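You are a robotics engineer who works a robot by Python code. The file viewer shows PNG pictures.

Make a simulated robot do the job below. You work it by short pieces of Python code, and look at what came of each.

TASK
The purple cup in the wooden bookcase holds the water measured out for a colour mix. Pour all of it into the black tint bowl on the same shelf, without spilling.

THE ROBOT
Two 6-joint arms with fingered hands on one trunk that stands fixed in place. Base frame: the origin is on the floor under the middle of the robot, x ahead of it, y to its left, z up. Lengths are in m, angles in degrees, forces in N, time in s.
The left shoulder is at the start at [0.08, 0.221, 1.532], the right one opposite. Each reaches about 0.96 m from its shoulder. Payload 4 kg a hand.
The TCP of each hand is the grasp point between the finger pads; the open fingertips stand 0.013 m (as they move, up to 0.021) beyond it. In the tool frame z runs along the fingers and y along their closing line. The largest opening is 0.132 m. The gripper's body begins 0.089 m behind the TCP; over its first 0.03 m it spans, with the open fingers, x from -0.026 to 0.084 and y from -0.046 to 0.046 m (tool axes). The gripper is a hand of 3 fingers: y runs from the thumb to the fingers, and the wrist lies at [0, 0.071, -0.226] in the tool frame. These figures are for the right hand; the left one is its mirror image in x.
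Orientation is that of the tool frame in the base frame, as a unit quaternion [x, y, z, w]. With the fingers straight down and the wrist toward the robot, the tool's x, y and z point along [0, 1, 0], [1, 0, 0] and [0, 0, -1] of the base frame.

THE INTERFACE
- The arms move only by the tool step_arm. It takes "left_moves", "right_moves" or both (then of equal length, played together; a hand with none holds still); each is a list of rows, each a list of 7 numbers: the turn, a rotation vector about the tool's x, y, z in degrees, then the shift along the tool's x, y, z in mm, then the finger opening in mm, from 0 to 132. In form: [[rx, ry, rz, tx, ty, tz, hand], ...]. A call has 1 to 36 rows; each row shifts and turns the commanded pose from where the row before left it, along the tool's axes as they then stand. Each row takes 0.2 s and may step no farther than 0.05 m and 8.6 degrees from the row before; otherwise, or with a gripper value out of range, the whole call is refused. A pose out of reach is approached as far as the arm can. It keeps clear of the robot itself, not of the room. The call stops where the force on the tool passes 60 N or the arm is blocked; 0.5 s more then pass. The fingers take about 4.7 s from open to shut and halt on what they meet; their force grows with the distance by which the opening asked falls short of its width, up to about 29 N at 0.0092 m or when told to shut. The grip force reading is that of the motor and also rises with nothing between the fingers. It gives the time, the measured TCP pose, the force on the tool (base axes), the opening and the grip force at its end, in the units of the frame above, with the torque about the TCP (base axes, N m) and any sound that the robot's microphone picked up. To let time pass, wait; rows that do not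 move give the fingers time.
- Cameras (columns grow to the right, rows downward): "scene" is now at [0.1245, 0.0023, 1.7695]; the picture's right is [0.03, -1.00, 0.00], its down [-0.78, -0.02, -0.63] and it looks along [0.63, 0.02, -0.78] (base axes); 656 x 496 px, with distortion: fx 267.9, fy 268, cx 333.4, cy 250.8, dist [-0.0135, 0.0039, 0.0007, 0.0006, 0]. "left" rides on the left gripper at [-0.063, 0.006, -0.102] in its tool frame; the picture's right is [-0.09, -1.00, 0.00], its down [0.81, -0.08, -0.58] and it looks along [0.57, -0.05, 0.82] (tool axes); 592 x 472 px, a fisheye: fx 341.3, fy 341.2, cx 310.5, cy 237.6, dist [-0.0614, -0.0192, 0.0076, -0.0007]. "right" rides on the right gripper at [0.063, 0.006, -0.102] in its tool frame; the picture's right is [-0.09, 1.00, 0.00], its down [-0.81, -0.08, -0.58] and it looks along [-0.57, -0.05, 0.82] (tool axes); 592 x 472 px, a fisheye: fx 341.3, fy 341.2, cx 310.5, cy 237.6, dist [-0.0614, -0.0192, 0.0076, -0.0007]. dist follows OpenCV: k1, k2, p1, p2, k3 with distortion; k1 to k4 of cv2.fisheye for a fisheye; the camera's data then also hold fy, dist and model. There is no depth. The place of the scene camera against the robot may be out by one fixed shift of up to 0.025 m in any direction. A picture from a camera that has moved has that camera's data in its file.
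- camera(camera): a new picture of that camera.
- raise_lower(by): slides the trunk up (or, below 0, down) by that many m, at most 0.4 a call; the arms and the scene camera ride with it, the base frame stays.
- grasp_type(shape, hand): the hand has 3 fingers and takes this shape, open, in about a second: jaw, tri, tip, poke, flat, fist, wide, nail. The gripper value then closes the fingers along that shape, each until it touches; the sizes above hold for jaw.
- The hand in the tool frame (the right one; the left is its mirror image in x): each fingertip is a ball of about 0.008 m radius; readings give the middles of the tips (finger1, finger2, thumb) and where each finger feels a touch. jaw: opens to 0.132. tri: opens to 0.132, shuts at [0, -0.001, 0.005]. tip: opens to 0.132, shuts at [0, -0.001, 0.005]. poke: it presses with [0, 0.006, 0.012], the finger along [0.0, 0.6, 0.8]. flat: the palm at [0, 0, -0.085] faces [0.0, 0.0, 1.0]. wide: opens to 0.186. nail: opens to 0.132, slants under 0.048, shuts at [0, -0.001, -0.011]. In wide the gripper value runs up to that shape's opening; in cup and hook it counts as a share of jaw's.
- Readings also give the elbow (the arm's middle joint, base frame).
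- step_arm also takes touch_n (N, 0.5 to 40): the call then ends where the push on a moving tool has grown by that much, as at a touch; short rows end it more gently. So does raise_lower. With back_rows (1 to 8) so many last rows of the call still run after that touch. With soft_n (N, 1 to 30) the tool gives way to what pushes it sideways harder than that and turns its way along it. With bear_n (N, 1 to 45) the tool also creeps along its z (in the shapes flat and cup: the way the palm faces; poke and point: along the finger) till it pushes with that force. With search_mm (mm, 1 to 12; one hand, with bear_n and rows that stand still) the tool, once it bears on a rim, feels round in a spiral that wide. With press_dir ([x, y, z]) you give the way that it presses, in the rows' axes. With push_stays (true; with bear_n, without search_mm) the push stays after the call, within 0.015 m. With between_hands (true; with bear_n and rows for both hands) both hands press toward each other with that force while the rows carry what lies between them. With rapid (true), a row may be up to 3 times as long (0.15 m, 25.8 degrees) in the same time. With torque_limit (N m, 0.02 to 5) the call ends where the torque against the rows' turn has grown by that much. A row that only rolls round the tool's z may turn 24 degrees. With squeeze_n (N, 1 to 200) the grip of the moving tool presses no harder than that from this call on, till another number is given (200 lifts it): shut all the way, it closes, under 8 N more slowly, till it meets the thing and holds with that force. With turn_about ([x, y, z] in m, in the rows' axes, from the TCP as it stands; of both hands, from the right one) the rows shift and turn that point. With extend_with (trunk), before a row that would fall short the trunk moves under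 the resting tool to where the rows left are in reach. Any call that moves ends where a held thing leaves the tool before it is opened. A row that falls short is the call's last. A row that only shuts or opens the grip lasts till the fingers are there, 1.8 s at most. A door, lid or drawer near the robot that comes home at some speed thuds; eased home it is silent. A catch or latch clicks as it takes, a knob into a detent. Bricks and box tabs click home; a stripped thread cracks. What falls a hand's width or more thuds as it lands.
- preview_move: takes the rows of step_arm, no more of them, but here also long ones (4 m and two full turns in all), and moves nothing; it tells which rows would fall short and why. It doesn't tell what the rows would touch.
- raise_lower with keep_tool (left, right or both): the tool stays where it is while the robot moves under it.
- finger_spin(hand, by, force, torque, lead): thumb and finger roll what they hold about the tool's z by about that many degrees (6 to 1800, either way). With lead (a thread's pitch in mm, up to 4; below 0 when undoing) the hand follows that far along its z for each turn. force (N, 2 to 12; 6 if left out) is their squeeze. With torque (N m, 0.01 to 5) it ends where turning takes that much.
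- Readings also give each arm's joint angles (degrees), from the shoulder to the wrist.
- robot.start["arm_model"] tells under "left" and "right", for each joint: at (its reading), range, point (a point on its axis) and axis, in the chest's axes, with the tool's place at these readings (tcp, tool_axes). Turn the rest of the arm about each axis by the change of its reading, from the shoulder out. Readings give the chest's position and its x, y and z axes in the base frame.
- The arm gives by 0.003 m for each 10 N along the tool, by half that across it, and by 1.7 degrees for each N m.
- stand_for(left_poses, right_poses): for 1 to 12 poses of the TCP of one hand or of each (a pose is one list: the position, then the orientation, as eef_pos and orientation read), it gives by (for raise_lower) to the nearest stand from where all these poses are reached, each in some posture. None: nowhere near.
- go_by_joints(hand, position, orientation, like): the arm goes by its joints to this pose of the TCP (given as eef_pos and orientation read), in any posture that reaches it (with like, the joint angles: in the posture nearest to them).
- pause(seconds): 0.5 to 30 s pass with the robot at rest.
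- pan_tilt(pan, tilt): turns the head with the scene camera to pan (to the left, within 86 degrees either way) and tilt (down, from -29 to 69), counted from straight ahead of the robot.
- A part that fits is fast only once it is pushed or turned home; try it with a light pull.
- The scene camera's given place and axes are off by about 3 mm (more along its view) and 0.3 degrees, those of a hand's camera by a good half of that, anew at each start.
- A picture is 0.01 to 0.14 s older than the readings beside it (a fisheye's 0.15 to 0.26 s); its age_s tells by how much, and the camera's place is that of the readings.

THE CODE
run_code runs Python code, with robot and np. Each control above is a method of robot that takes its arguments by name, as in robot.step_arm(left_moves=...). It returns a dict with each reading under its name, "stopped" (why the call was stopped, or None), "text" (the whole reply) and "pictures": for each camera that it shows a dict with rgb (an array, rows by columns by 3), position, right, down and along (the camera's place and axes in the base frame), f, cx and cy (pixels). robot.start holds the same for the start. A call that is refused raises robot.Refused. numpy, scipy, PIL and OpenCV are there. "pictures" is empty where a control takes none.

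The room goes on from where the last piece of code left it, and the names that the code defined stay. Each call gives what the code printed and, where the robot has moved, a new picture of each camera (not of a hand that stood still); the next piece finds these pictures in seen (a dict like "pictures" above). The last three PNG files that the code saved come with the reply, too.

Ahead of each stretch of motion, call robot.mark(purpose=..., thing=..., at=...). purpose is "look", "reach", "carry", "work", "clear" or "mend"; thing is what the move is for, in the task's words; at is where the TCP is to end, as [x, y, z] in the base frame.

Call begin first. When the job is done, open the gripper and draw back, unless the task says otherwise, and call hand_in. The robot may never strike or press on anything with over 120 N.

Request:
begin()

```text
The code runs in /workdir/runs/start0.
time_s: 0.0
left_eef_pos: [0.3643, 0.2198, 0.8008]
left_orientation: [0.707, 0.708, -0.001, -0.001]
left_ft_force: [0.3, 0.7, 0.3]
left_wrist_torque: [-0.02, 0.01, 0.04]
left_width: 0.1318
left_finger_force: 0.2
left_shape: jaw
left_fingertips: [[-0.0123, 0.0745, 0.0049], [0.0117, 0.0741, 0.0049], [-0.0005, -0.075, 0.0038]]
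left_joint angles: [0.0, -0.7, 0.0, 75.1, 0.0, -114.4, 0.0]
left_elbow: [0.1111, 0.2205, 1.1551]
right_eef_pos: [0.363, -0.2214, 0.802]
right_orientation: [0.707, 0.707, -0.001, -0.001]
right_ft_force: [0.0, 0.1, -0.7]
right_wrist_torque: [-0.02, 0.02, 0.01]
right_width: 0.132
right_finger_force: 0.2
right_shape: jaw
right_fingertips: [[0.0121, 0.0741, 0.0054], [-0.0113, 0.074, 0.005], [-0.0002, -0.0744, 0.0038]]
right_joint angles: [0.0, -0.7, 0.0, 75.2, 0.0, -114.5, 0.0]
right_elbow: [0.1115, -0.2202, 1.156]
trunk travel left (down, up): [-0.784, 0.056]
chest position: [0.0026, -0.0005, 1.5309]
chest axes: [[1.0, 0.0, -0.0016], [0.0, 1.0, 0.0], [0.0016, 0.0, 1.0]]
head pan, tilt: [1.4, 51.1]
at 0 s; pictures: scene, right, left
```

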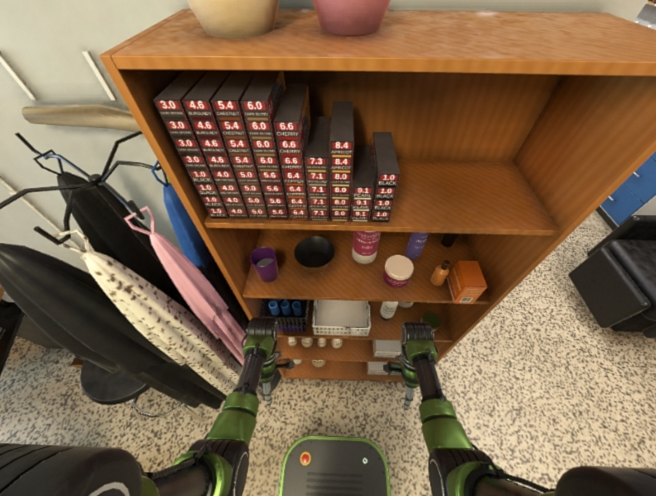

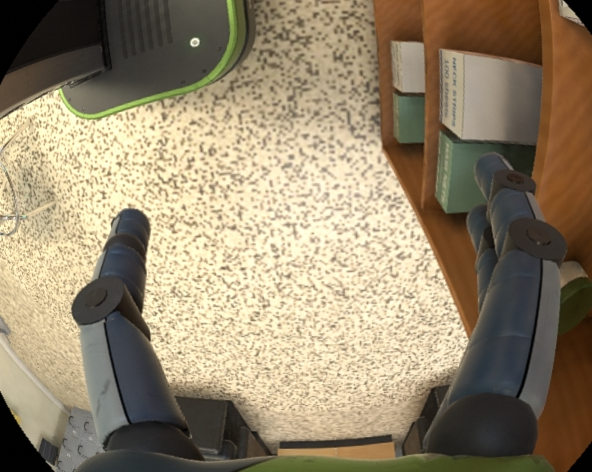

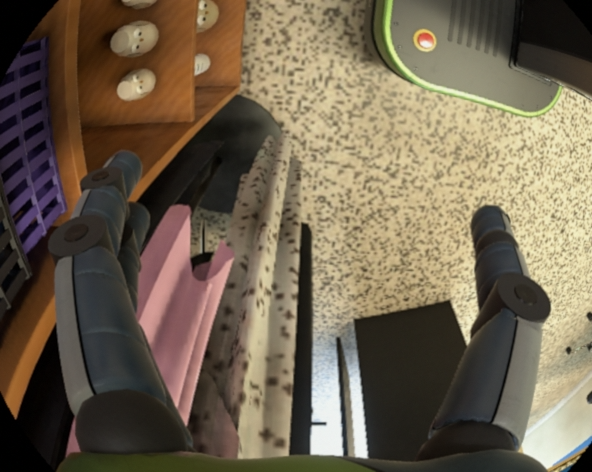

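```python
import cv2, json
from PIL import Image
s=robot.start
print(s.keys())
for k,v in s['pictures']['scene'].items():
    if k!='rgb': print(k,v)
print(s['arm_model'])
im=s['pictures']['scene']['rgb']
Image.fromarray(im[200:340,210:410]).resize((1200,840),Image.BICUBIC).save('a.png')
Image.fromarray(im).resize((1312,992),Image.BICUBIC).save('b.png')
```

```text
dict_keys(['stopped', 'text', 'time_s', 'left_eef_pos', 'left_orientation', 'left_ft_force', 'left_wrist_torque', 'left_width', 'left_finger_force', 'left_shape', 'left_fingertips', 'left_joint angles', 'left_elbow', 'right_eef_pos', 'right_orientation', 'right_ft_force', 'right_wrist_torque', 'right_width', 'right_finger_force', 'right_shape', 'right_fingertips', 'right_joint angles', 'right_elbow', 'trunk travel left (down, up)', 'chest position', 'chest axes', 'head pan, tilt', 'pictures', 'arm_model'])
position [0.1245 0.0023 1.7695]
right [ 0.0251 -0.9997  0.    ]
down [-0.7792 -0.0196 -0.6264]
along [ 0.6262  0.0158 -0.7795]
f 267.9
cx 333.4
cy 250.8
fy 268.0
dist [-0.0135  0.0039  0.0007  0.0006  0.    ]
model radial
age_s 0.055
{'left': {'at': [0.0, -0.66, 0.0, 75.12, 0.0, -114.42, 0.0], 'range': [[-107.0, 107.0], [-66.0, 124.0], [0.0, 0.0], [2.0, 147.0], [-164.0, 164.0], [-115.0, 115.0], [-172.0, 172.0]], 'point': [[0.0773, 0.2208, 0.1039], [0.0775, 0.2208, 0.0003], [0.0764, 0.2208, -0.1122], [0.1117, 0.2208, -0.3751], [0.2071, 0.2208, -0.4408], [0.4313, 0.2208, -0.5027], [0.3864, 0.2208, -0.5565]], 'axis': [[-0.0016, 0.0, 1.0], [0.0, -1.0, 0.0], [0.0, 0.0, 0.0], [0.0, -1.0, 0.0], [-0.9639, 0.0, 0.2663], [0.0, -1.0, -0.0001], [0.641, 0.0, 0.7676]], 'slides': [False, False, False, False, False, False, False], 'tcp': [0.3611, 0.2208, -0.7285], 'tool_axes': [[0.0, 1.0, 0.0001], [1.0, 0.0, 0.0024], [0.0024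, 0.0001, -1.0]]}, 'right': {'at': [0.0, -0.72, 0.0, 75.24, 0.0, -114.48, 0.0], 'range': [[-107.0, 107.0], [-66.0, 124.0], [0.0, 0.0], [2.0, 147.0], [-164.0, 164.0], [-115.0, 115.0], [-172.0, 172.0]], 'point': [[0.0773, -0.2208, 0.1039], [0.0775, -0.2208, 0.0003], [0.0763, -0.2208, -0.1122], [0.1114, -0.2208, -0.3751], [0.2068, -0.2208, -0.4407], [0.431, -0.2208, -0.5024], [0.3862, -0.2208, -0.5562]], 'axis': [[0.0016, 0.0, -1.0], [0.0, -1.0, 0.0], [0.0, 0.0, 0.0], [0.0, -1.0, 0.0], [0.9642, 0.0, -0.2653], [0.0, -1.0, 0.0], [-0.641, 0.0, -0.7675]], 'slides': [False, False, False, False, False, False, False], 'tcp': [0.3609, -0.2208, -0.7282], 'tool_axes': [[0.0, 1.0, -0.0001], [1.0, 0.0, 0.0023], [0.0023, -0.0001, -1.0]]}}
at 0 s; pictures: a.png, b.png
```

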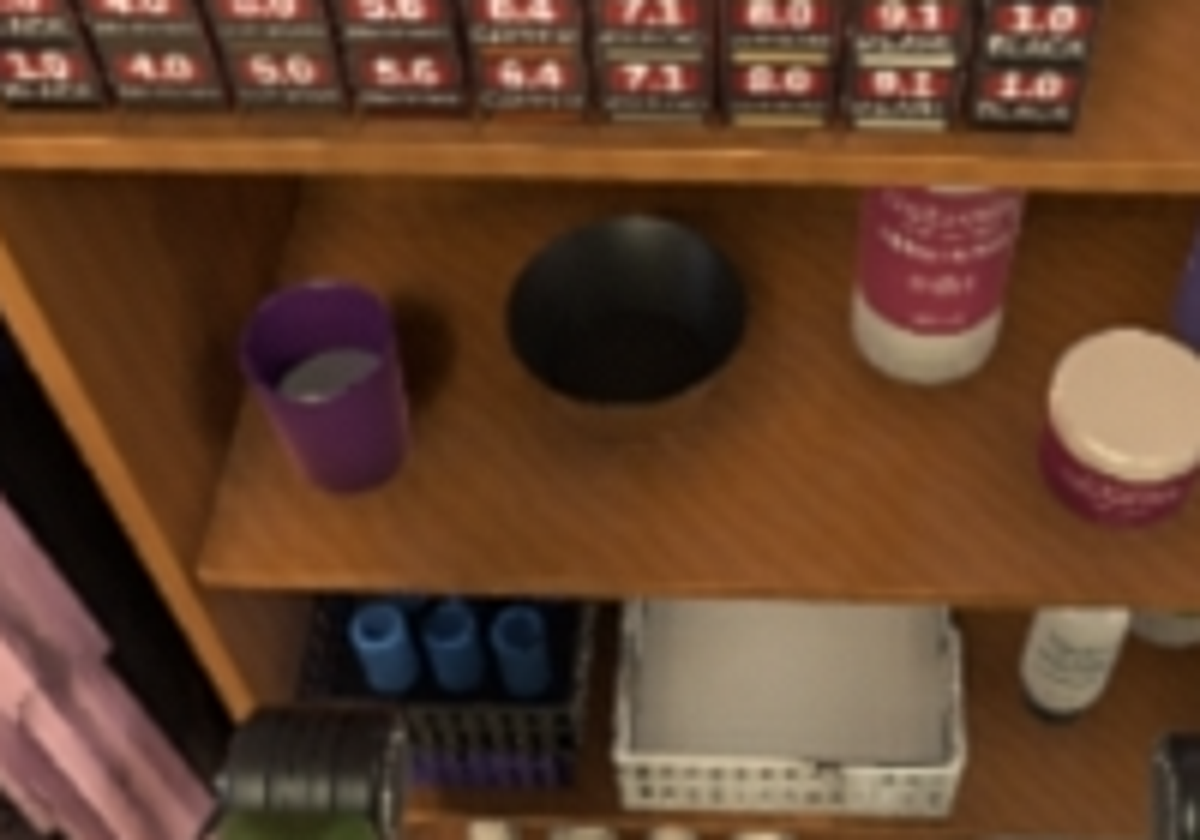

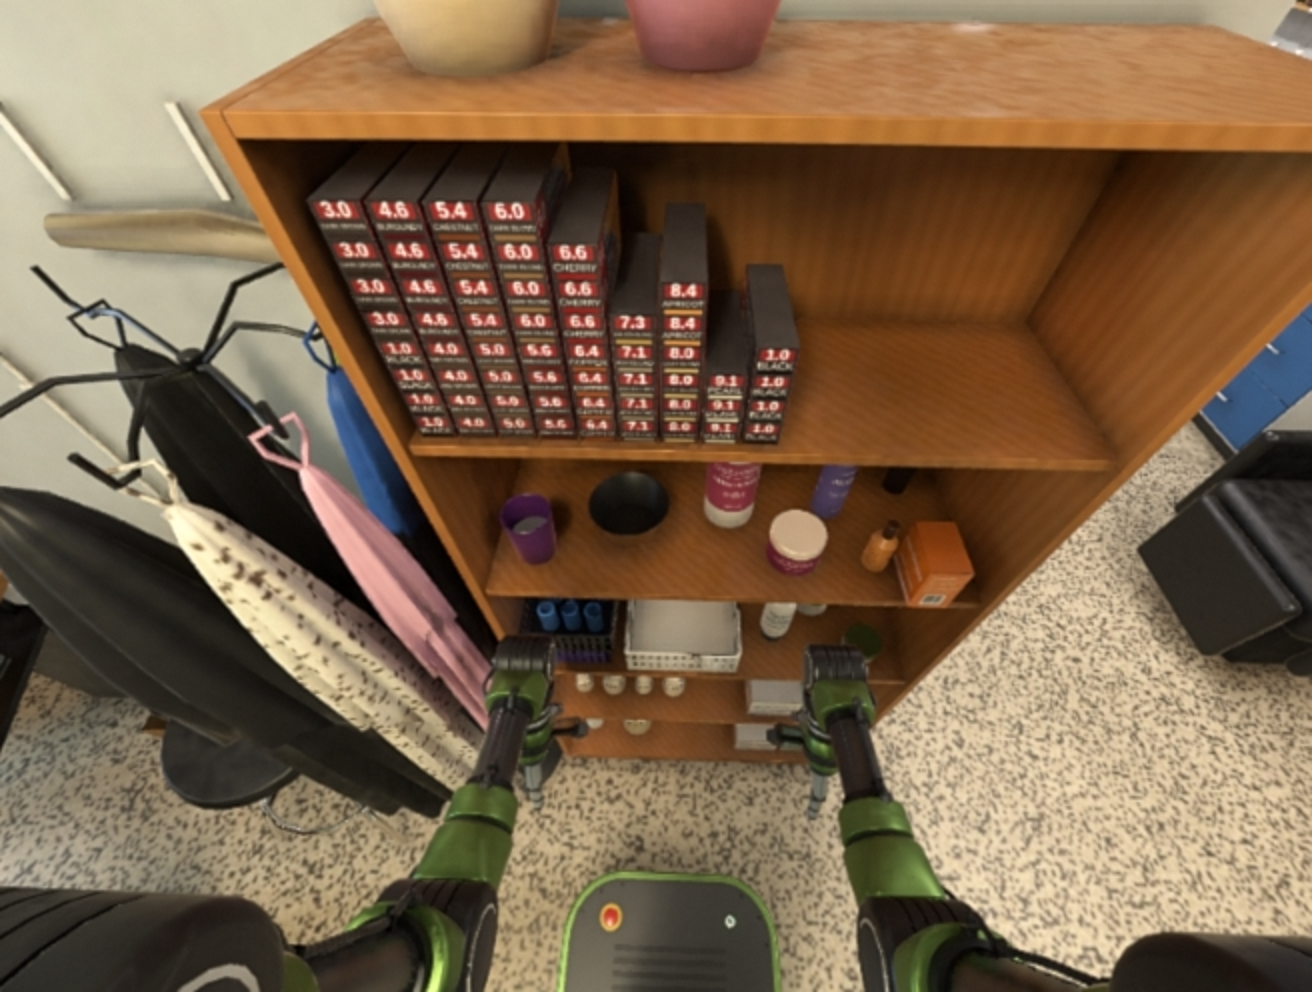

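```python
from scipy.spatial.transform import Rotation as Rot
def Kof(p): return np.array([[p['f'],0,p['cx']],[0,p.get('fy',p['f']),p['cy']],[0,0,1.]])
def Rof(p):
    M=np.array([p['right'],p['down'],p['along']],float).T
    u,_,vt=np.linalg.svd(M); return u@vt
def ray(p,u,v):
    pt=np.array([[[u,v]]],float)
    if p['model']=='radial': n=cv2.undistortPoints(pt,Kof(p),np.array(p['dist'],float))[0,0]
    else: n=cv2.fisheye.undistortPoints(pt,Kof(p),np.array(p['dist'],float))[0,0]
    d=Rof(p)@np.array([n[0],n[1],1.]); return np.array(p['position'],float),d/np.linalg.norm(d)
def onplane(p,u,v,ax,val):
    o,d=ray(p,u,v); return o+d*(val-o[ax])/d[ax]
def proj(p,P):
    P=np.atleast_2d(np.array(P,float)); C=(P-np.array(p['position']))@Rof(p)
    if p['model']=='radial':
        return cv2.projectPoints(C.reshape(-1,1,3),np.zeros(3),np.zeros(3),Kof(p),np.array(p['dist'],float))[0].reshape(-1,2)
    r=np.hypot(C[:,0],C[:,1]); th=np.arctan2(r,C[:,2]); k=p['dist']
    td=th*(1+k[0]*th**2+k[1]*th**4+k[2]*th**6+k[3]*th**8)
    return np.c_[p['cx']+p['f']*td*C[:,0]/r,p['cy']+p['fy']*td*C[:,1]/r]
def crop(p,x0,y0,x1,y1,sc,name,pts=None,gain=1.0,grid=True):
    im=p['rgb'][y0:y1,x0:x1]
    im=(255*(im/255.)**(1/gain)).astype(np.uint8)
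    im=cv2.resize(im,None,fx=sc,fy=sc,interpolation=cv2.INTER_CUBIC).copy()
    if grid:
        for x in range((x0+9)//10*10,x1,10):
            X=int((x-x0+.5)*sc); cv2.line(im,(X,0),(X,8),(255,255,0),1); 
            if sc*10>=40 or x%20==0: cv2.putText(im,str(x),(X-12,20),0,.4,(255,255,0),1)
        for y in range((y0+9)//10*10,y1,10):
            Y=int((y-y0+.5)*sc); cv2.line(im,(0,Y),(8,Y),(255,255,0),1); cv2.putText(im,str(y),(10,Y+4),0,.4,(255,255,0),1)
    if pts is not None:
        for u,v in pts:
            if np.isfinite(u) and abs(u)<5000 and abs(v)<5000: cv2.circle(im,(int((u-x0+.5)*sc),int((v-y0+.5)*sc)),1,(0,255,0),-1)
    Image.fromarray(im).save(name)
np.set_printoptions(precision=4,suppress=True)
S0=s['pictures']['scene']; L0=s['pictures']['left']; R0=s['pictures']['right']
for uv in [(285,378),(340,380),(400,381)]: print(onplane(S0,*uv,2,0))
print('L', [onplane(L0,*uv,2,0) for uv in [(243,5),(240,85)]])
print('R', [onplane(R0,*uv,2,0) for uv in [(373,5),(383,145)]])
crop(S0,230,290,450,400,6,'a.png')
```

```text
[0.5366 0.3106 0.    ]
[ 0.5341 -0.0275  0.    ]
[ 0.5374 -0.3938  0.    ]
L [array([0.5498, 0.079 , 0.    ]), array([0.5427, 0.3119, 0.    ])]
R [array([ 0.5369, -0.0783,  0.    ]), array([ 0.5444, -0.4888,  0.    ])]
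at 0 s; pictures: a.png
```

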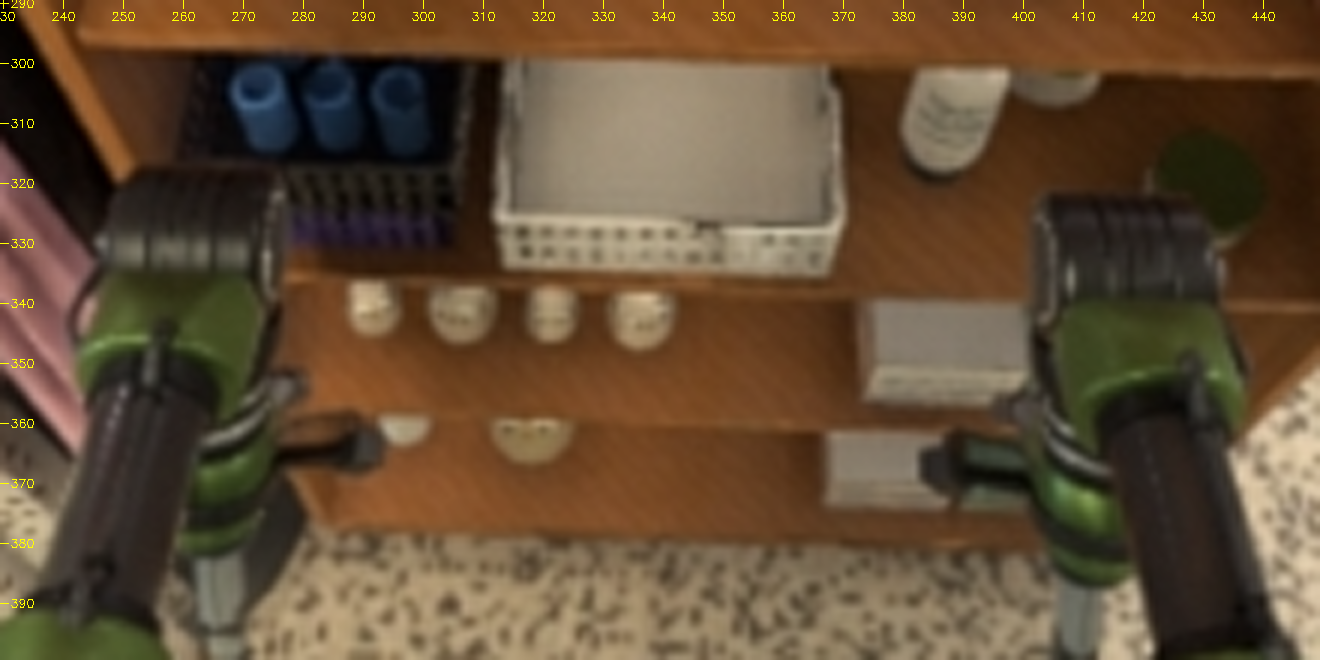

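```python
for X in (0.51,0.535):
    print('X',X)
    for n,uv in dict(topL=(110,56),topLb=(119,69),s1Lt=(206,222.5),s1Lb=(208,228),s1Rt=(555,229.5),s2Lt=(243,294.5),s2Lb=(245,297.5),s2R=(490,302),s3=(340,336.5),s4=(340,360),s5=(340,377)).items():
        print(n,onplane(S0,*uv,0,X))
crop(S0,230,220,350,310,10,'a.png',gain=1.5)
```

```text
X 0.51
topL [0.51   0.2884 1.6657]
topLb [0.51   0.2859 1.6517]
s1Lt [0.51   0.2762 1.3751]
s1Lb [0.51   0.2781 1.3586]
s1Rt [ 0.51   -0.4401  1.3736]
s2Lt [0.51   0.2779 1.0764]
s2Lb [0.51   0.2766 1.0585]
s2R [ 0.51   -0.4479  1.0644]
s3 [ 0.51   -0.0131  0.7688]
s4 [ 0.51   -0.0187  0.4779]
s5 [ 0.51   -0.0245  0.1709]
X 0.535
topL [0.535  0.307  1.6589]
topLb [0.535  0.3043 1.6441]
s1Lt [0.535  0.294  1.3496]
s1Lb [0.535  0.2959 1.332 ]
s1Rt [ 0.535  -0.4688  1.3479]
s2Lt [0.535  0.2958 1.0315]
s2Lb [0.535  0.2944 1.0124]
s2R [ 0.535  -0.477   1.0187]
s3 [ 0.535  -0.0141  0.7039]
s4 [ 0.535  -0.02    0.3941]
s5 [ 0.535  -0.0262  0.0672]
at 0 s; pictures: a.png
```

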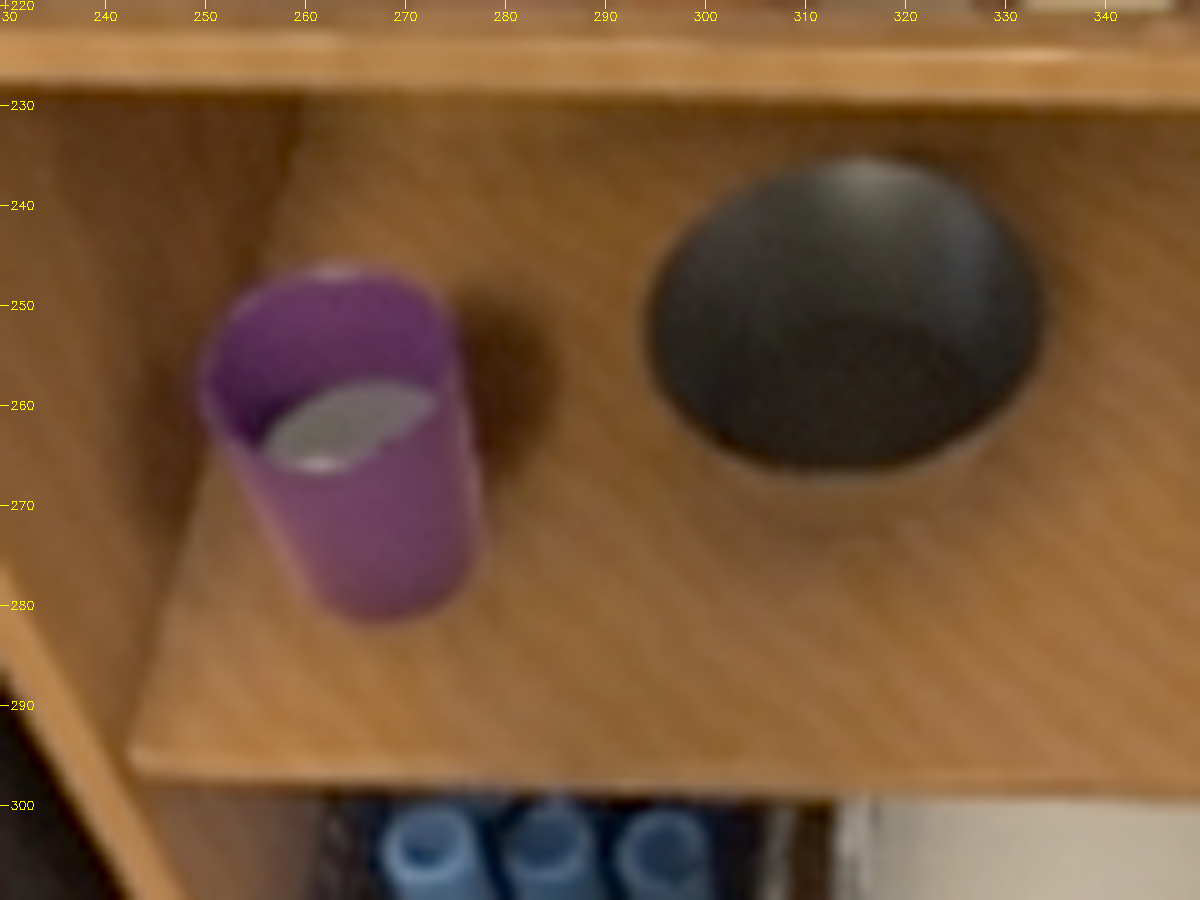

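```python
def fitc(P):
    P=np.array(P)[:,:2]; A=np.c_[2*P,np.ones(len(P))]; b=(P**2).sum(1); x=np.linalg.lstsq(A,b,rcond=None)[0]
    r=np.sqrt(x[2]+x[0]**2+x[1]**2); return x[:2],r,np.std(np.linalg.norm(P-x[:2],axis=1))
cuprim0=[(249.3,257.5),(252,251),(258,247),(264,245.8),(271,247.5),(275,253),(273.5,260),(268,264.5),(261,267),(254,265),(250.5,261.5)]
cupbase0=[(260,278),(263,281),(268,282),(273,280.5),(277,276.5),(278,273)]
bowlrim0=[(294,252),(296.5,244.5),(304,238),(315,235),(326,237.5),(332,243.5),(334.2,250),(331,258.5),(323,264.8),(312,267),(302,265),(296,259)]
print('base',fitc([onplane(S0,*q,2,1.027) for q in cupbase0]))
for z in (1.10,1.11,1.12,1.13,1.14): print(z,fitc([onplane(S0,*q,2,z) for q in cuprim0]))
for z in (1.06,1.08,1.10): print('bowl',z,fitc([onplane(S0,*q,2,z) for q in bowlrim0]))
print('wall',[onplane(S0,*q,2,1.027) for q in [(243,294.5),(250,265),(259.5,230)]])
print('bottle',[onplane(S0,*q,2,1.027) for q in [(364,263.5),(352,253),(377,253)]])
print('jar',[onplane(S0,*q,2,1.027) for q in [(396,287.5),(383.5,278)]])
print('back', onplane(S0,514,160,2,1.348))
```

```text
base (array([0.616 , 0.2299]), np.float64(0.03052945699780729), np.float64(0.00013571084245512035))
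1.1 (array([0.6362, 0.24  ]), np.float64(0.04109709151455843), np.float64(0.0008259903696320543))
1.11 (array([0.6285, 0.2364]), np.float64(0.04048324399380331), np.float64(0.0008136529481289621))
1.12 (array([0.6209, 0.2329]), np.float64(0.03986939647305309), np.float64(0.0008013155266258579))
1.13 (array([0.6133, 0.2293]), np.float64(0.03925554895229845), np.float64(0.0007889781051227711))
1.14 (array([0.6056, 0.2258]), np.float64(0.03864170143154251), np.float64(0.00077664068361968))
bowl 1.06 (array([0.6947, 0.0825]), np.float64(0.06886864238042416), np.float64(0.0012466748428126833))
bowl 1.08 (array([0.6787, 0.0802]), np.float64(0.06692731349019997), np.float64(0.0012115324934733154))
bowl 1.1 (array([0.6626, 0.0779]), np.float64(0.06498598459998502), np.float64(0.0011763901441339782))
wall [array([0.5375, 0.2976, 1.027 ]), array([0.6517, 0.3006, 1.027 ]), array([0.8153, 0.3005, 1.027 ])]
bottle [array([ 0.6679, -0.0889,  1.027 ]), array([ 0.7127, -0.0486,  1.027 ]), array([ 0.7149, -0.1369,  1.027 ])]
jar [array([ 0.5753, -0.187 ,  1.027 ]), array([ 0.6105, -0.1502,  1.027 ])]
back [ 0.802 -0.486  1.348]
at 0 s; pictures: none, as the robot has not moved
```

```python
from scipy.optimize import least_squares
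from scipy.spatial.transform import Slerp
AM=s['arm_model']['left']; chest=np.array(s['chest position']); CA=np.array(s['chest axes']).T
def fk(q,full=False):
    R=np.eye(3); t=np.zeros(3); pts=[]
    for i in range(7):
        a=np.array(AM['axis'][i]); p=np.array(AM['point'][i]); pts.append(chest+CA@(R@p+t))
        if np.linalg.norm(a)<.5: continue
        Ri=Rot.from_rotvec(a/np.linalg.norm(a)*np.radians(q[i]-AM['at'][i])).as_matrix()
        t=R@(p-Ri@p)+t; R=R@Ri
    P=chest+CA@(R@np.array(AM['tcp'])+t); Rt=CA@R@np.array(AM['tool_axes']).T
    return (P,Rt,pts) if full else (P,Rt)
def ik(P,R,q0):
    def f(q):
        p,r=fk(q); return np.r_[(p-P)*10,Rot.from_matrix(r@R.T).as_rotvec(),(q-q0)*1e-6]
    r=least_squares(f,np.array(q0,float)); return r.x,r.cost
def Rg(psi,pitch=0,roll=0):
    B=np.array([[0,0,-1],[0,1,0],[1,0,0]],float).T
    return Rot.from_euler('z',psi,degrees=True).as_matrix()@Rot.from_euler('x',roll,degrees=True).as_matrix()@Rot.from_euler('y',pitch,degrees=True).as_matrix()@B
def rows_from(P0,R0_,poses,hands):
    rows=[]; P=np.array(P0); R=R0_
    if np.isscalar(hands): hands=[hands]*len(poses)
    for (p,r),h in zip(poses,hands):
        rows.append([*map(float,np.degrees(Rot.from_matrix(R.T@r).as_rotvec())),*map(float,1000*R.T@(p-P)),float(h)]); P=p;R=r
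    return rows
def pose(r): return np.array(r['left_eef_pos']),Rot.from_quat(r['left_orientation']).as_matrix()
P0,Rs=pose(s); q=np.array(s['left_joint angles'])
print(fk(q)[0],P0)
psi=20
Rp=Rg(psi); cup=np.array([0.616,0.230,1.08]); Ppre=cup-0.135*Rp[:,2]+[0,0,0.012]
print(Ppre)
N=26
sl=Slerp([0,1],Rot.from_matrix([Rs,Rp]))
def ease(t): return t*t*(3-2*t)
path=[]
C1=P0+[0.0,-0.01,0.12]; C2=Ppre-0.05*Rp[:,2]-[0,0,0.03]
for i in range(1,N+1):
    u=ease(i/N); p=(1-u)**3*P0+3*u*(1-u)**2*C1+3*u*u*(1-u)*C2+u**3*Ppre
    path.append((p,sl(u).as_matrix()))
for p,r in path:
    q,c=ik(p,r,q); pts=fk(q,True)[2]
    ext=np.array([p+r@np.array(v) for v in [(0.02,0.082,0.013),(-0.02,0.082,0.013),(0,-0.084,0.013),(-0.084,0,-0.1)]])
    print(np.round(q),p,'wr',np.round(pts[5],2),'el',np.round(pts[3],2),np.round(ext.max(0)[:2],3))
qpre=q.copy()
q,c=ik(cup,Rp,q); print('grasp',np.round(q),c)
for th in range(0,131,10):
    q,c=ik(np.array([0.645,0.17,1.12+th*0.0004]),Rg(psi,0,th),q); print(th,np.round(q),c)
rows=rows_from(P0,Rs,path,[132-(132-100)*ease(i/N) for i in range(1,N+1)])
print(max(np.linalg.norm(r[:3]) for r in rows))
print(robot.preview_move(left_moves=rows)['text'])
```

```text
[0.362  0.2203 0.8015] [0.3643 0.2198 0.8008]
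[0.4891 0.1838 1.092 ]
[   0.   -1.    0.   75.    0. -114.    0.] [0.3643 0.2197 0.8024] wr [0.43 0.22 1.03] el [0.11 0.22 1.16] [0.447 0.24 ]
[   1.   -2.    0.   77.    1. -114.    0.] [0.3644 0.2193 0.8069] wr [0.43 0.22 1.03] el [0.11 0.22 1.16] [0.447 0.241]
[   2.   -3.    0.   80.    3. -114.    1.] [0.3646 0.2186 0.8142] wr [0.42 0.23 1.04] el [0.1  0.22 1.15] [0.448 0.243]
[   3.   -5.    0.   84.    5. -114.    2.] [0.3652 0.2175 0.824 ] wr [0.41 0.24 1.05] el [0.09 0.22 1.15] [0.45  0.245]
[   5.   -7.    0.   89.    8. -114.    2.] [0.3664 0.2161 0.8361] wr [0.4  0.25 1.07] el [0.07 0.22 1.15] [0.451 0.247]
[   6.  -10.    0.   94.   11. -113.    3.] [0.3683 0.2142 0.8503] wr [0.39 0.26 1.08] el [0.06 0.22 1.15] [0.453 0.249]
[   8.  -12.    0.   98.   14. -112.    5.] [0.3711 0.2118 0.8663] wr [0.38 0.26 1.1 ] el [0.04 0.21 1.16] [0.456 0.252]
[  10.  -14.    0.  103.   18. -110.    6.] [0.375  0.209  0.8838] wr [0.36 0.27 1.11] el [0.02 0.21 1.16] [0.458 0.254]
[  12.  -17.    0.  107.   22. -107.    8.] [0.3799 0.2059 0.9024] wr [0.34 0.28 1.12] el [0.01 0.2  1.16] [0.461 0.257]
[  14.  -20.    0.  111.   27. -104.    9.] [0.3858 0.2024 0.9218] wr [0.33 0.28 1.14] el [-0.01  0.2   1.16] [0.464 0.259]
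[  16.  -22.    0.  114.   32. -100.   11.] [0.3928 0.1988 0.9415] wr [0.31 0.29 1.14] el [-0.02  0.19  1.17] [0.466 0.261]
[ 17. -25.   0. 117.  36. -95.  12.] [0.4006 0.1952 0.9611] wr [0.29 0.29 1.15] el [-0.04  0.18  1.17] [0.468 0.262]
[ 17. -27.   0. 119.  41. -89.  13.] [0.4091 0.1917 0.9802] wr [0.28 0.28 1.15] el [-0.05  0.18  1.18] [0.47  0.264]
[ 17. -29.   0. 121.  45. -82.  14.] [0.4181 0.1884 0.9983] wr [0.27 0.28 1.16] el [-0.06  0.18  1.18] [0.471 0.264]
[ 16. -31.   0. 121.  49. -75.  15.] [0.4273 0.1855 1.0153] wr [0.26 0.27 1.15] el [-0.07  0.18  1.19] [0.473 0.265]
[ 13. -33.   0. 121.  53. -66.  15.] [0.4364 0.1832 1.0307] wr [0.25 0.26 1.15] el [-0.09  0.18  1.19] [0.473 0.265]
[ 10. -34.   0. 121.  58. -57.  15.] [0.4454 0.1815 1.0444] wr [0.24 0.25 1.14] el [-0.09  0.19  1.2 ] [0.474 0.265]
[  6. -34.   0. 120.  62. -47.  15.] [0.4538 0.1804 1.0562] wr [0.24 0.24 1.14] el [-0.1  0.2  1.2] [0.474 0.265]
[  1. -34.   0. 119.  67. -37.  13.] [0.4617 0.1799 1.0661] wr [0.24 0.22 1.13] el [-0.1   0.22  1.2 ] [0.479 0.265]
[ -3. -34.   0. 117.  73. -29.   9.] [0.4687 0.18   1.0741] wr [0.24 0.21 1.12] el [-0.1   0.23  1.2 ] [0.493 0.265]
[ -7. -33.   0. 116.  82. -21.   3.] [0.4747 0.1805 1.0803] wr [0.24 0.2  1.11] el [-0.09  0.24  1.2 ] [0.504 0.265]
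[-10. -32.   0. 114.  96. -15.  -9.] [0.4798 0.1813 1.0849] wr [0.24 0.19 1.11] el [-0.08  0.25  1.19] [0.513 0.265]
[-12. -31.   0. 112. 114. -12. -27.] [0.4838 0.1822 1.0882] wr [0.25 0.18 1.1 ] el [-0.08  0.25  1.19] [0.521 0.265]
[-14. -30.   0. 111. 135. -11. -46.] [0.4867 0.183  1.0904] wr [0.25 0.18 1.1 ] el [-0.07  0.26  1.19] [0.526 0.265]
[-15. -30.   0. 110. 149. -11. -59.] [0.4885 0.1836 1.0916] wr [0.25 0.17 1.09] el [-0.07  0.26  1.19] [0.529 0.265]
[-15. -30.   0. 110. 153. -11. -64.] [0.4891 0.1838 1.092 ] wr [0.25 0.17 1.09] el [-0.07  0.26  1.19] [0.53  0.265]
grasp [ -0. -11.   0.  95. 107. -21. -18.] 2.547775042693945e-09
0 [-11.  -7.   0.  98.  86. -10.   4.] 5.916124682186539e-10
10 [-11.  -7.   0. 100.  42. -13.  40.] 1.6220749905892103e-09
20 [-11.  -7.   0. 103.  21. -20.  53.] 3.5305220136725564e-10
30 [-12.  -6.   0. 105.   8. -28.  57.] 1.1488934278823264e-10
40 [-13.  -6.   0. 107.  -0. -35.  58.] 6.971589034509183e-11
50 [-14.  -5.   0. 108.  -7. -43.  56.] 5.733705333600682e-11
60 [-15.  -4.   0. 109. -14. -50.  53.] 5.2547093105900506e-11
70 [-17.  -3.   0. 109. -20. -57.  49.] 4.999118445785049e-11
80 [-18.  -1.   0. 109. -26. -63.  45.] 4.825331384951647e-11
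90 [-20.   0.   0. 108. -32. -69.  41.] 4.692254057202202e-11
100 [-21.   1.   0. 107. -38. -74.  36.] 4.587580386706548e-11
110 [-23.   3.   0. 106. -44. -78.  30.] 4.50567833990649e-11
120 [-24.   4.   0. 104. -50. -82.  25.] 4.440307233612375e-11
130 [-25.   5.   0. 103. -57. -85.  19.] 4.3833702070051125e-11
7.6116752621897374
left hand would fall short: row 12, 13, 14, 15, 16, 17, 18, 19, 20, 21, 22, 23, 24 (row 12: the arm would meet the robot's body; short by 0.01 m and 4.0 degrees; another posture of the arm reaches the last pose; with extend_with the robot looks for a place from which the rows are in reach)
left fingertips at the last pose, as now bent (base frame): [[0.466, 0.256, 1.106], [0.466, 0.256, 1.082], [0.516, 0.116, 1.094]]
at 0 s; pictures: scene
```

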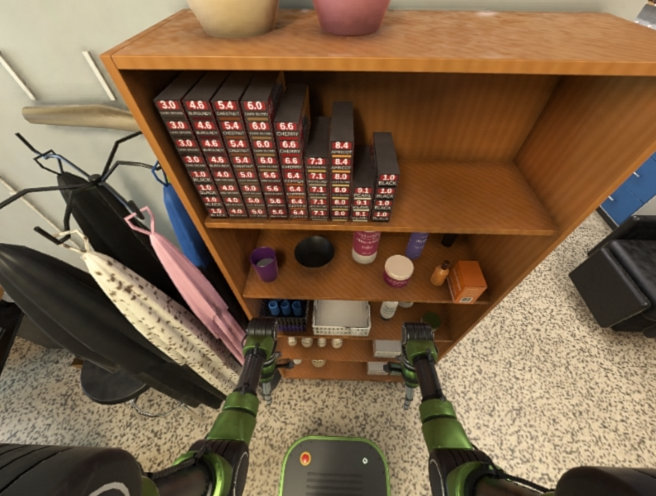

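```python
def toolray(p,u,v,P,R,xval):
    o,d=ray(p,u,v); o=R.T@(o-P); d=R.T@d; return o+d*(xval-o[0])/d[0]
for n,uv,xv in [('tip',(124,166),-0.012),('dip',(103,178),-0.021),('pip',(77,237),-0.023),('mcp',(135,440),-0.025),('ttip',(491,222),0),('tdip',(498,242),-0.009),('tpip',(523,296),-0.012),('tmcp',(470,450),-0.014),('outer',(48,240),-0.02),('touter',(550,305),-0.01)]:
    print(n,toolray(L0,*uv,P0,Rs,xv))
for psi_,pit in [(20,0),(15,0),(12,0),(15,10),(20,12),(15,15)]:
    print(psi_,pit)
    R_=Rg(psi_,pit); q=np.array([0,-25,0,110,80,-30,0.])
    for n,P,th in [('pre',cup-0.135*R_[:,2],0),('g',cup,0),('c',np.array([0.64,0.19,1.12]),10),('p50',np.array([0.645,0.17,1.13]),50),('p120',np.array([0.655,0.14,1.17]),120)]:
        q,c=ik(P,Rg(psi_,pit,th),q); print('  ',n,np.round(q),fk(q,True)[2][5])
```

```text
tip [-0.012   0.0749  0.0092]
dip [-0.021   0.0658 -0.0197]
pip [-0.023   0.0533 -0.0524]
mcp [-0.025   0.0223 -0.0912]
ttip [ 0.     -0.0775  0.0088]
tdip [-0.009  -0.0618 -0.0203]
tpip [-0.012  -0.0546 -0.0495]
tmcp [-0.014  -0.0238 -0.088 ]
outer [-0.02    0.0662 -0.0511]
touter [-0.01   -0.0665 -0.0515]
20 0
   pre [-15. -29.  -0. 108. 157. -12. -68.] [0.2529 0.1731 1.08  ]
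   g [ -0. -11.  -0.  95. 107. -21. -18.] [0.3798 0.2193 1.08  ]
   c [ -7.  -8.  -0. 101.  53. -15.  29.] [0.4041 0.1783 1.1323]
   p50 [-14.  -5.  -0. 106.  -8. -41.  56.] [0.4174 0.1356 1.1842]
   p120 [-27.   7.   0. 101. -52. -84.  27.] [0.4551 0.0296 1.2313]
15 0
   pre [ -5. -30.  -0. 108. 120. -23. -32.] [0.2493 0.205  1.08  ]
   g [  4. -11.  -0.  95. 101. -29. -13.] [0.3797 0.2399 1.08  ]
   c [ -4.  -9.  -0. 101.  66. -23.  15.] [0.404  0.1989 1.1323]
   p50 [-11.  -6.  -0. 107.   3. -41.  44.] [0.4153 0.1556 1.1842]
   p120 [-25.   5.  -0. 104. -49. -79.  22.] [0.4462 0.0475 1.2313]
12 0
   pre [  1. -31.   0. 108. 110. -32. -24.] [0.2485 0.2242 1.08  ]
   g [  6. -11.   0.  95.  99. -35. -11.] [0.3806 0.2523 1.08  ]
   c [ -2.  -9.   0. 101.  71. -27.  11.] [0.4048 0.2112 1.1323]
   p50 [ -9.  -6.   0. 108.  10. -41.  37.] [0.4148 0.1676 1.1842]
   p120 [-24.   3.   0. 105. -47. -77.  20.] [0.4416 0.0585 1.2313]
15 10
   pre [ -5. -32.  -0. 120.  74. -22.  21.] [0.2546 0.2064 1.1426]
   g [  4. -12.   0. 102.  74. -30.  20.] [0.3831 0.2408 1.1192]
   c [ -5.  -8.   0. 107.  40. -30.  48.] [0.4091 0.1932 1.1708]
   p50 [-15.  -3.   0. 108.  -8. -51.  60.] [0.4264 0.1275 1.2094]
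   p120 [-28.   8.   0.  96. -57. -83.  35.] [0.4583 0.0156 1.2117]
20 12
   pre [-14. -30.  -0. 121.  34. -12.  63.] [0.2603 0.1758 1.1549]
   g [  0. -12.  -0. 103.  62. -23.  34.] [0.3844 0.221  1.1269]
   c [ -8.  -7.  -0. 107.  22. -28.  67.] [0.4116 0.1723 1.1784]
   p50 [-18.  -1.  -0. 107. -17. -55.  72.] [0.4343 0.1035 1.2143]
   p120 [-30.  12.  -0.  91. -60. -89.  41.] [ 0.4736 -0.0069  1.2078]
15 15
   pre [ -4. -31.   0. 125.  56. -27.  42.] [0.2612 0.2082 1.1733]
   g [  4. -11.   0. 105.  63. -33.  34.] [0.3872 0.2419 1.1384]
   c [ -5.  -7.   0. 109.  32. -35.  59.] [0.4141 0.1911 1.1898]
   p50 [-17.  -1.   0. 108. -11. -57.  66.] [0.4343 0.1143 1.2217]
   p120 [-30.  10.   0.  92. -61. -85.  41.] [0.4667 0.0006 1.2021]
at 0 s; pictures: none, as the robot has not moved
```

```python
psi,pit=15,8
Rp=Rg(psi,pit); Ppre=cup-0.125*Rp[:,2]
W=np.array([0,0.071,-0.226])
w0=P0+Rs@W; w1=Ppre+Rp@W; print(Ppre,w0,w1)
sl=Slerp([0,1],Rot.from_matrix([Rs,Rp]))
N=24; path=[]; q=np.array(s['left_joint angles'])
c1=w0+[-0.07,0,0.04]; c2=w1+[-0.02,0.005,0.0]
for i in range(1,N+1):
    u=ease(i/N); w=(1-u)**3*w0+3*u*(1-u)**2*c1+3*u*u*(1-u)*c2+u**3*w1
    r=sl(u).as_matrix(); p=w-r@W; path.append((p,r))
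    q,c=ik(p,r,q); pts=fk(q,True)[2]
    ext=np.array([p+r@np.array(v) for v in [(0.02,0.082,0.013),(-0.02,0.082,0.013),(0,-0.084,0.013),(-0.084,0,-0.1)]])
    print(np.round(q),p,'el',np.round(pts[3],2),np.round(ext.max(0)[:2],3))
rows=rows_from(P0,Rs,path,[132-(132-92)*ease(i/N) for i in range(1,N+1)])
print(max(np.linalg.norm(r[:3]) for r in rows))
print(robot.preview_move(left_moves=rows)['text'])
```

```text
[0.4964 0.198  1.0974] [0.4359 0.2199 1.0266] [0.2619 0.2086 1.1288]
[  -0.   -0.    0.   75.    1. -114.    1.] [0.3647 0.2181 0.801 ] el [0.12 0.22 1.16] [0.447 0.239]
[  -0.   -1.   -0.   76.    2. -113.    2.] [0.3659 0.2134 0.8015] el [0.11 0.22 1.16] [0.449 0.236]
[  -0.   -2.   -0.   77.    5. -112.    3.] [0.368  0.206  0.8028] el [0.11 0.22 1.15] [0.452 0.231]
[  -0.   -3.   -0.   79.    8. -110.    5.] [0.371  0.1965 0.8051] el [0.1  0.22 1.15] [0.456 0.225]
[  -0.   -5.   -0.   82.   11. -108.    8.] [0.3749 0.1854 0.8091] el [0.09 0.22 1.15] [0.46  0.218]
[  -0.   -7.   -0.   85.   15. -105.   10.] [0.38   0.1733 0.8152] el [0.07 0.22 1.15] [0.465 0.211]
[  -0.   -9.   -0.   88.   20. -102.   13.] [0.3861 0.1611 0.8237] el [0.06 0.22 1.15] [0.471 0.204]
[ -0. -11.  -0.  92.  24. -98.  16.] [0.3933 0.1494 0.835 ] el [0.04 0.22 1.16] [0.476 0.198]
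[ -0. -14.  -0.  95.  28. -93.  18.] [0.4014 0.139  0.8493] el [0.03 0.22 1.16] [0.482 0.194]
[ -1. -16.  -0.  98.  32. -87.  21.] [0.4102 0.1305 0.8664] el [0.01 0.22 1.16] [0.486 0.191]
[ -1. -19.  -0. 102.  36. -82.  23.] [0.4196 0.1245 0.8861] el [-0.01  0.22  1.16] [0.491 0.191]
[ -1. -21.  -0. 105.  40. -75.  24.] [0.4292 0.1214 0.9079] el [-0.02  0.22  1.17] [0.494 0.193]
[ -1. -23.  -0. 108.  43. -69.  26.] [0.4387 0.1213 0.9312] el [-0.03  0.22  1.17] [0.496 0.197]
[ -2. -25.  -0. 110.  47. -62.  26.] [0.4479 0.1241 0.9552] el [-0.05  0.22  1.18] [0.497 0.203]
[ -2. -27.  -0. 112.  50. -56.  27.] [0.4565 0.1296 0.9791] el [-0.06  0.23  1.18] [0.498 0.211]
[ -2. -28.  -0. 114.  54. -49.  26.] [0.4644 0.1373 1.002 ] el [-0.07  0.23  1.18] [0.497 0.221]
[ -3. -29.  -0. 115.  58. -43.  26.] [0.4715 0.1466 1.0234] el [-0.07  0.23  1.19] [0.497 0.231]
[ -3. -30.  -0. 116.  62. -38.  24.] [0.4778 0.1568 1.0425] el [-0.08  0.23  1.19] [0.495 0.242]
[ -3. -30.  -0. 116.  66. -33.  22.] [0.4832 0.1671 1.0591] el [-0.08  0.23  1.19] [0.503 0.252]
[ -3. -31.  -0. 117.  70. -29.  20.] [0.4878 0.1769 1.0728] el [-0.08  0.23  1.19] [0.513 0.261]
[ -4. -31.  -0. 117.  75. -26.  17.] [0.4914 0.1855 1.0835] el [-0.08  0.23  1.19] [0.52  0.269]
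[ -4. -30.  -0. 117.  79. -23.  14.] [0.4941 0.1921 1.0911] el [-0.08  0.23  1.19] [0.526 0.275]
[ -4. -30.  -0. 117.  81. -22.  12.] [0.4958 0.1964 1.0958] el [-0.08  0.23  1.19] [0.529 0.28 ]
[ -4. -30.  -0. 117.  82. -22.  11.] [0.4964 0.198  1.0974] el [-0.08  0.23  1.19] [0.531 0.281]
7.815534161993451
every row is in reach
left fingertips at the last pose, as now bent (base frame): [[0.482, 0.272, 1.11], [0.479, 0.271, 1.087], [0.517, 0.127, 1.099]]
at 0 s; pictures: scene
```

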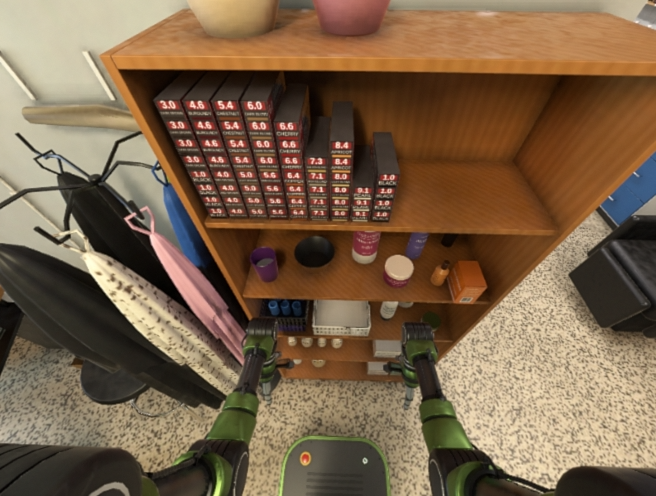

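```python
chk=[onplane(L0,66,20,2,0.704),onplane(L0,194,60,2,0.39),onplane(R0,550,60,2,0.704),onplane(R0,437,100,2,0.39)]
print(chk)
if min(c[0] for c in chk)>0.518:
    robot.mark(purpose='reach',thing='purple cup',at=[0.616,0.230,1.08])
    r=robot.step_arm(left_moves=rows); print(r['text'])
    Pc,Rc=path[-1]
```

```text
[array([0.5454, 0.1263, 0.704 ]), array([0.5437, 0.2027, 0.39  ]), array([ 0.5386, -0.1596,  0.704 ]), array([ 0.5606, -0.2687,  0.39  ])]
time_s: 6.2
left_eef_pos: [0.4939, 0.1983, 1.099]
left_orientation: [-0.098, 0.748, 0.084, 0.651]
left_ft_force: [-0.5, -0.4, 0.0]
left_wrist_torque: [0.01, -0.01, 0.0]
left_width: 0.0922
left_finger_force: 0.1
left_shape: jaw
left_fingertips: [[-0.0118, 0.0557, 0.0057], [0.0118, 0.0558, 0.0045], [0.0, -0.0559, 0.0044]]
left_joint angles: [-3.7, -30.8, 0.0, 117.2, 83.3, -21.7, 10.0]
left_elbow: [-0.0767, 0.231, 1.1896]
right_eef_pos: [0.3628, -0.2216, 0.8019]
right_orientation: [0.707, 0.707, -0.001, -0.001]
right_ft_force: [-0.5, 0.6, 0.2]
right_wrist_torque: [0.03, 0.0, 0.0]
right_width: 0.132
right_finger_force: 0.0
right_shape: jaw
right_fingertips: [[0.0121, 0.0741, 0.0054], [-0.0113, 0.074, 0.005], [-0.0002, -0.0744, 0.0038]]
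right_joint angles: [0.0, -0.6, 0.0, 75.0, 0.0, -114.5, 0.0]
right_elbow: [0.1141, -0.2218, 1.1577]
left joints allow a turn about the tool's z of: [290.0, 0.0]
trunk travel left (down, up): [-0.784, 0.056]
chest position: [0.0013, 0.0002, 1.531]
chest axes: [[1.0, 0.0, -0.001], [0.0, 1.0, 0.0], [0.001, 0.0, 1.0]]
head pan, tilt: [1.4, 51.1]
at 6 s; pictures: scene, left
```

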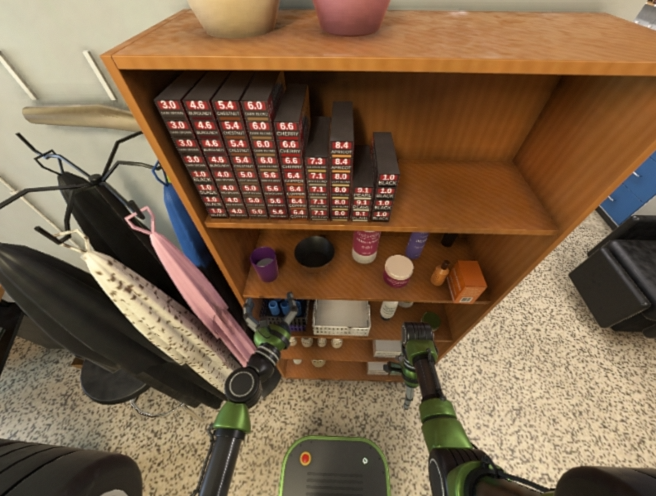

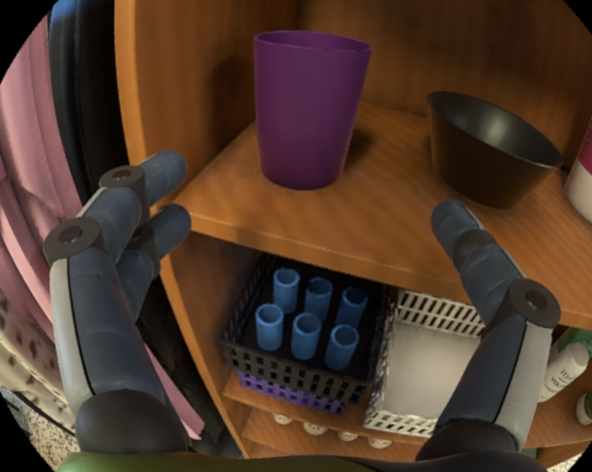

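```python
L1=seen['left']; S1=seen['scene']; r1=r
print({k:v for k,v in L1.items() if k!='rgb'}); print(S1['position'],S1['along'])
def circ(c,z,rad,n=60): a=np.linspace(0,2*np.pi,n,endpoint=False); return np.c_[c[0]+rad*np.cos(a),c[1]+rad*np.sin(a),np.full(n,z)]
pts=np.r_[circ((.616,.23),1.027,.0305),circ((.616,.23),1.127,.0395),circ((.68,.08),1.08,.067)]
crop(L1,170,10,400,260,4,'a.png',proj(L1,pts),gain=1.4)
crop(L1,410,70,592,230,6,'b.png',proj(L1,pts),gain=1.5)
P,R=pose(r)
crop(S1,230,270,310,350,10,'c.png',proj(S1,[P+R@np.array(t) for t in r['left_fingertips']]),gain=1.5)
```

```text
{'position': array([0.4031, 0.1789, 1.1746]), 'right': array([ 0.2692, -0.9584,  0.0949]), 'down': array([-0.6391, -0.2514, -0.7269]), 'along': array([ 0.7205,  0.135 , -0.6801]), 'f': 341.3, 'cx': 310.5, 'cy': 237.6, 'fy': 341.2, 'dist': array([-0.0614, -0.0192,  0.0076, -0.0007]), 'model': 'fisheye', 'age_s': 0.242}
[0.1234 0.0023 1.7696] [ 0.6267  0.0158 -0.7791]
at 6 s; pictures: a.png, b.png, c.png
```

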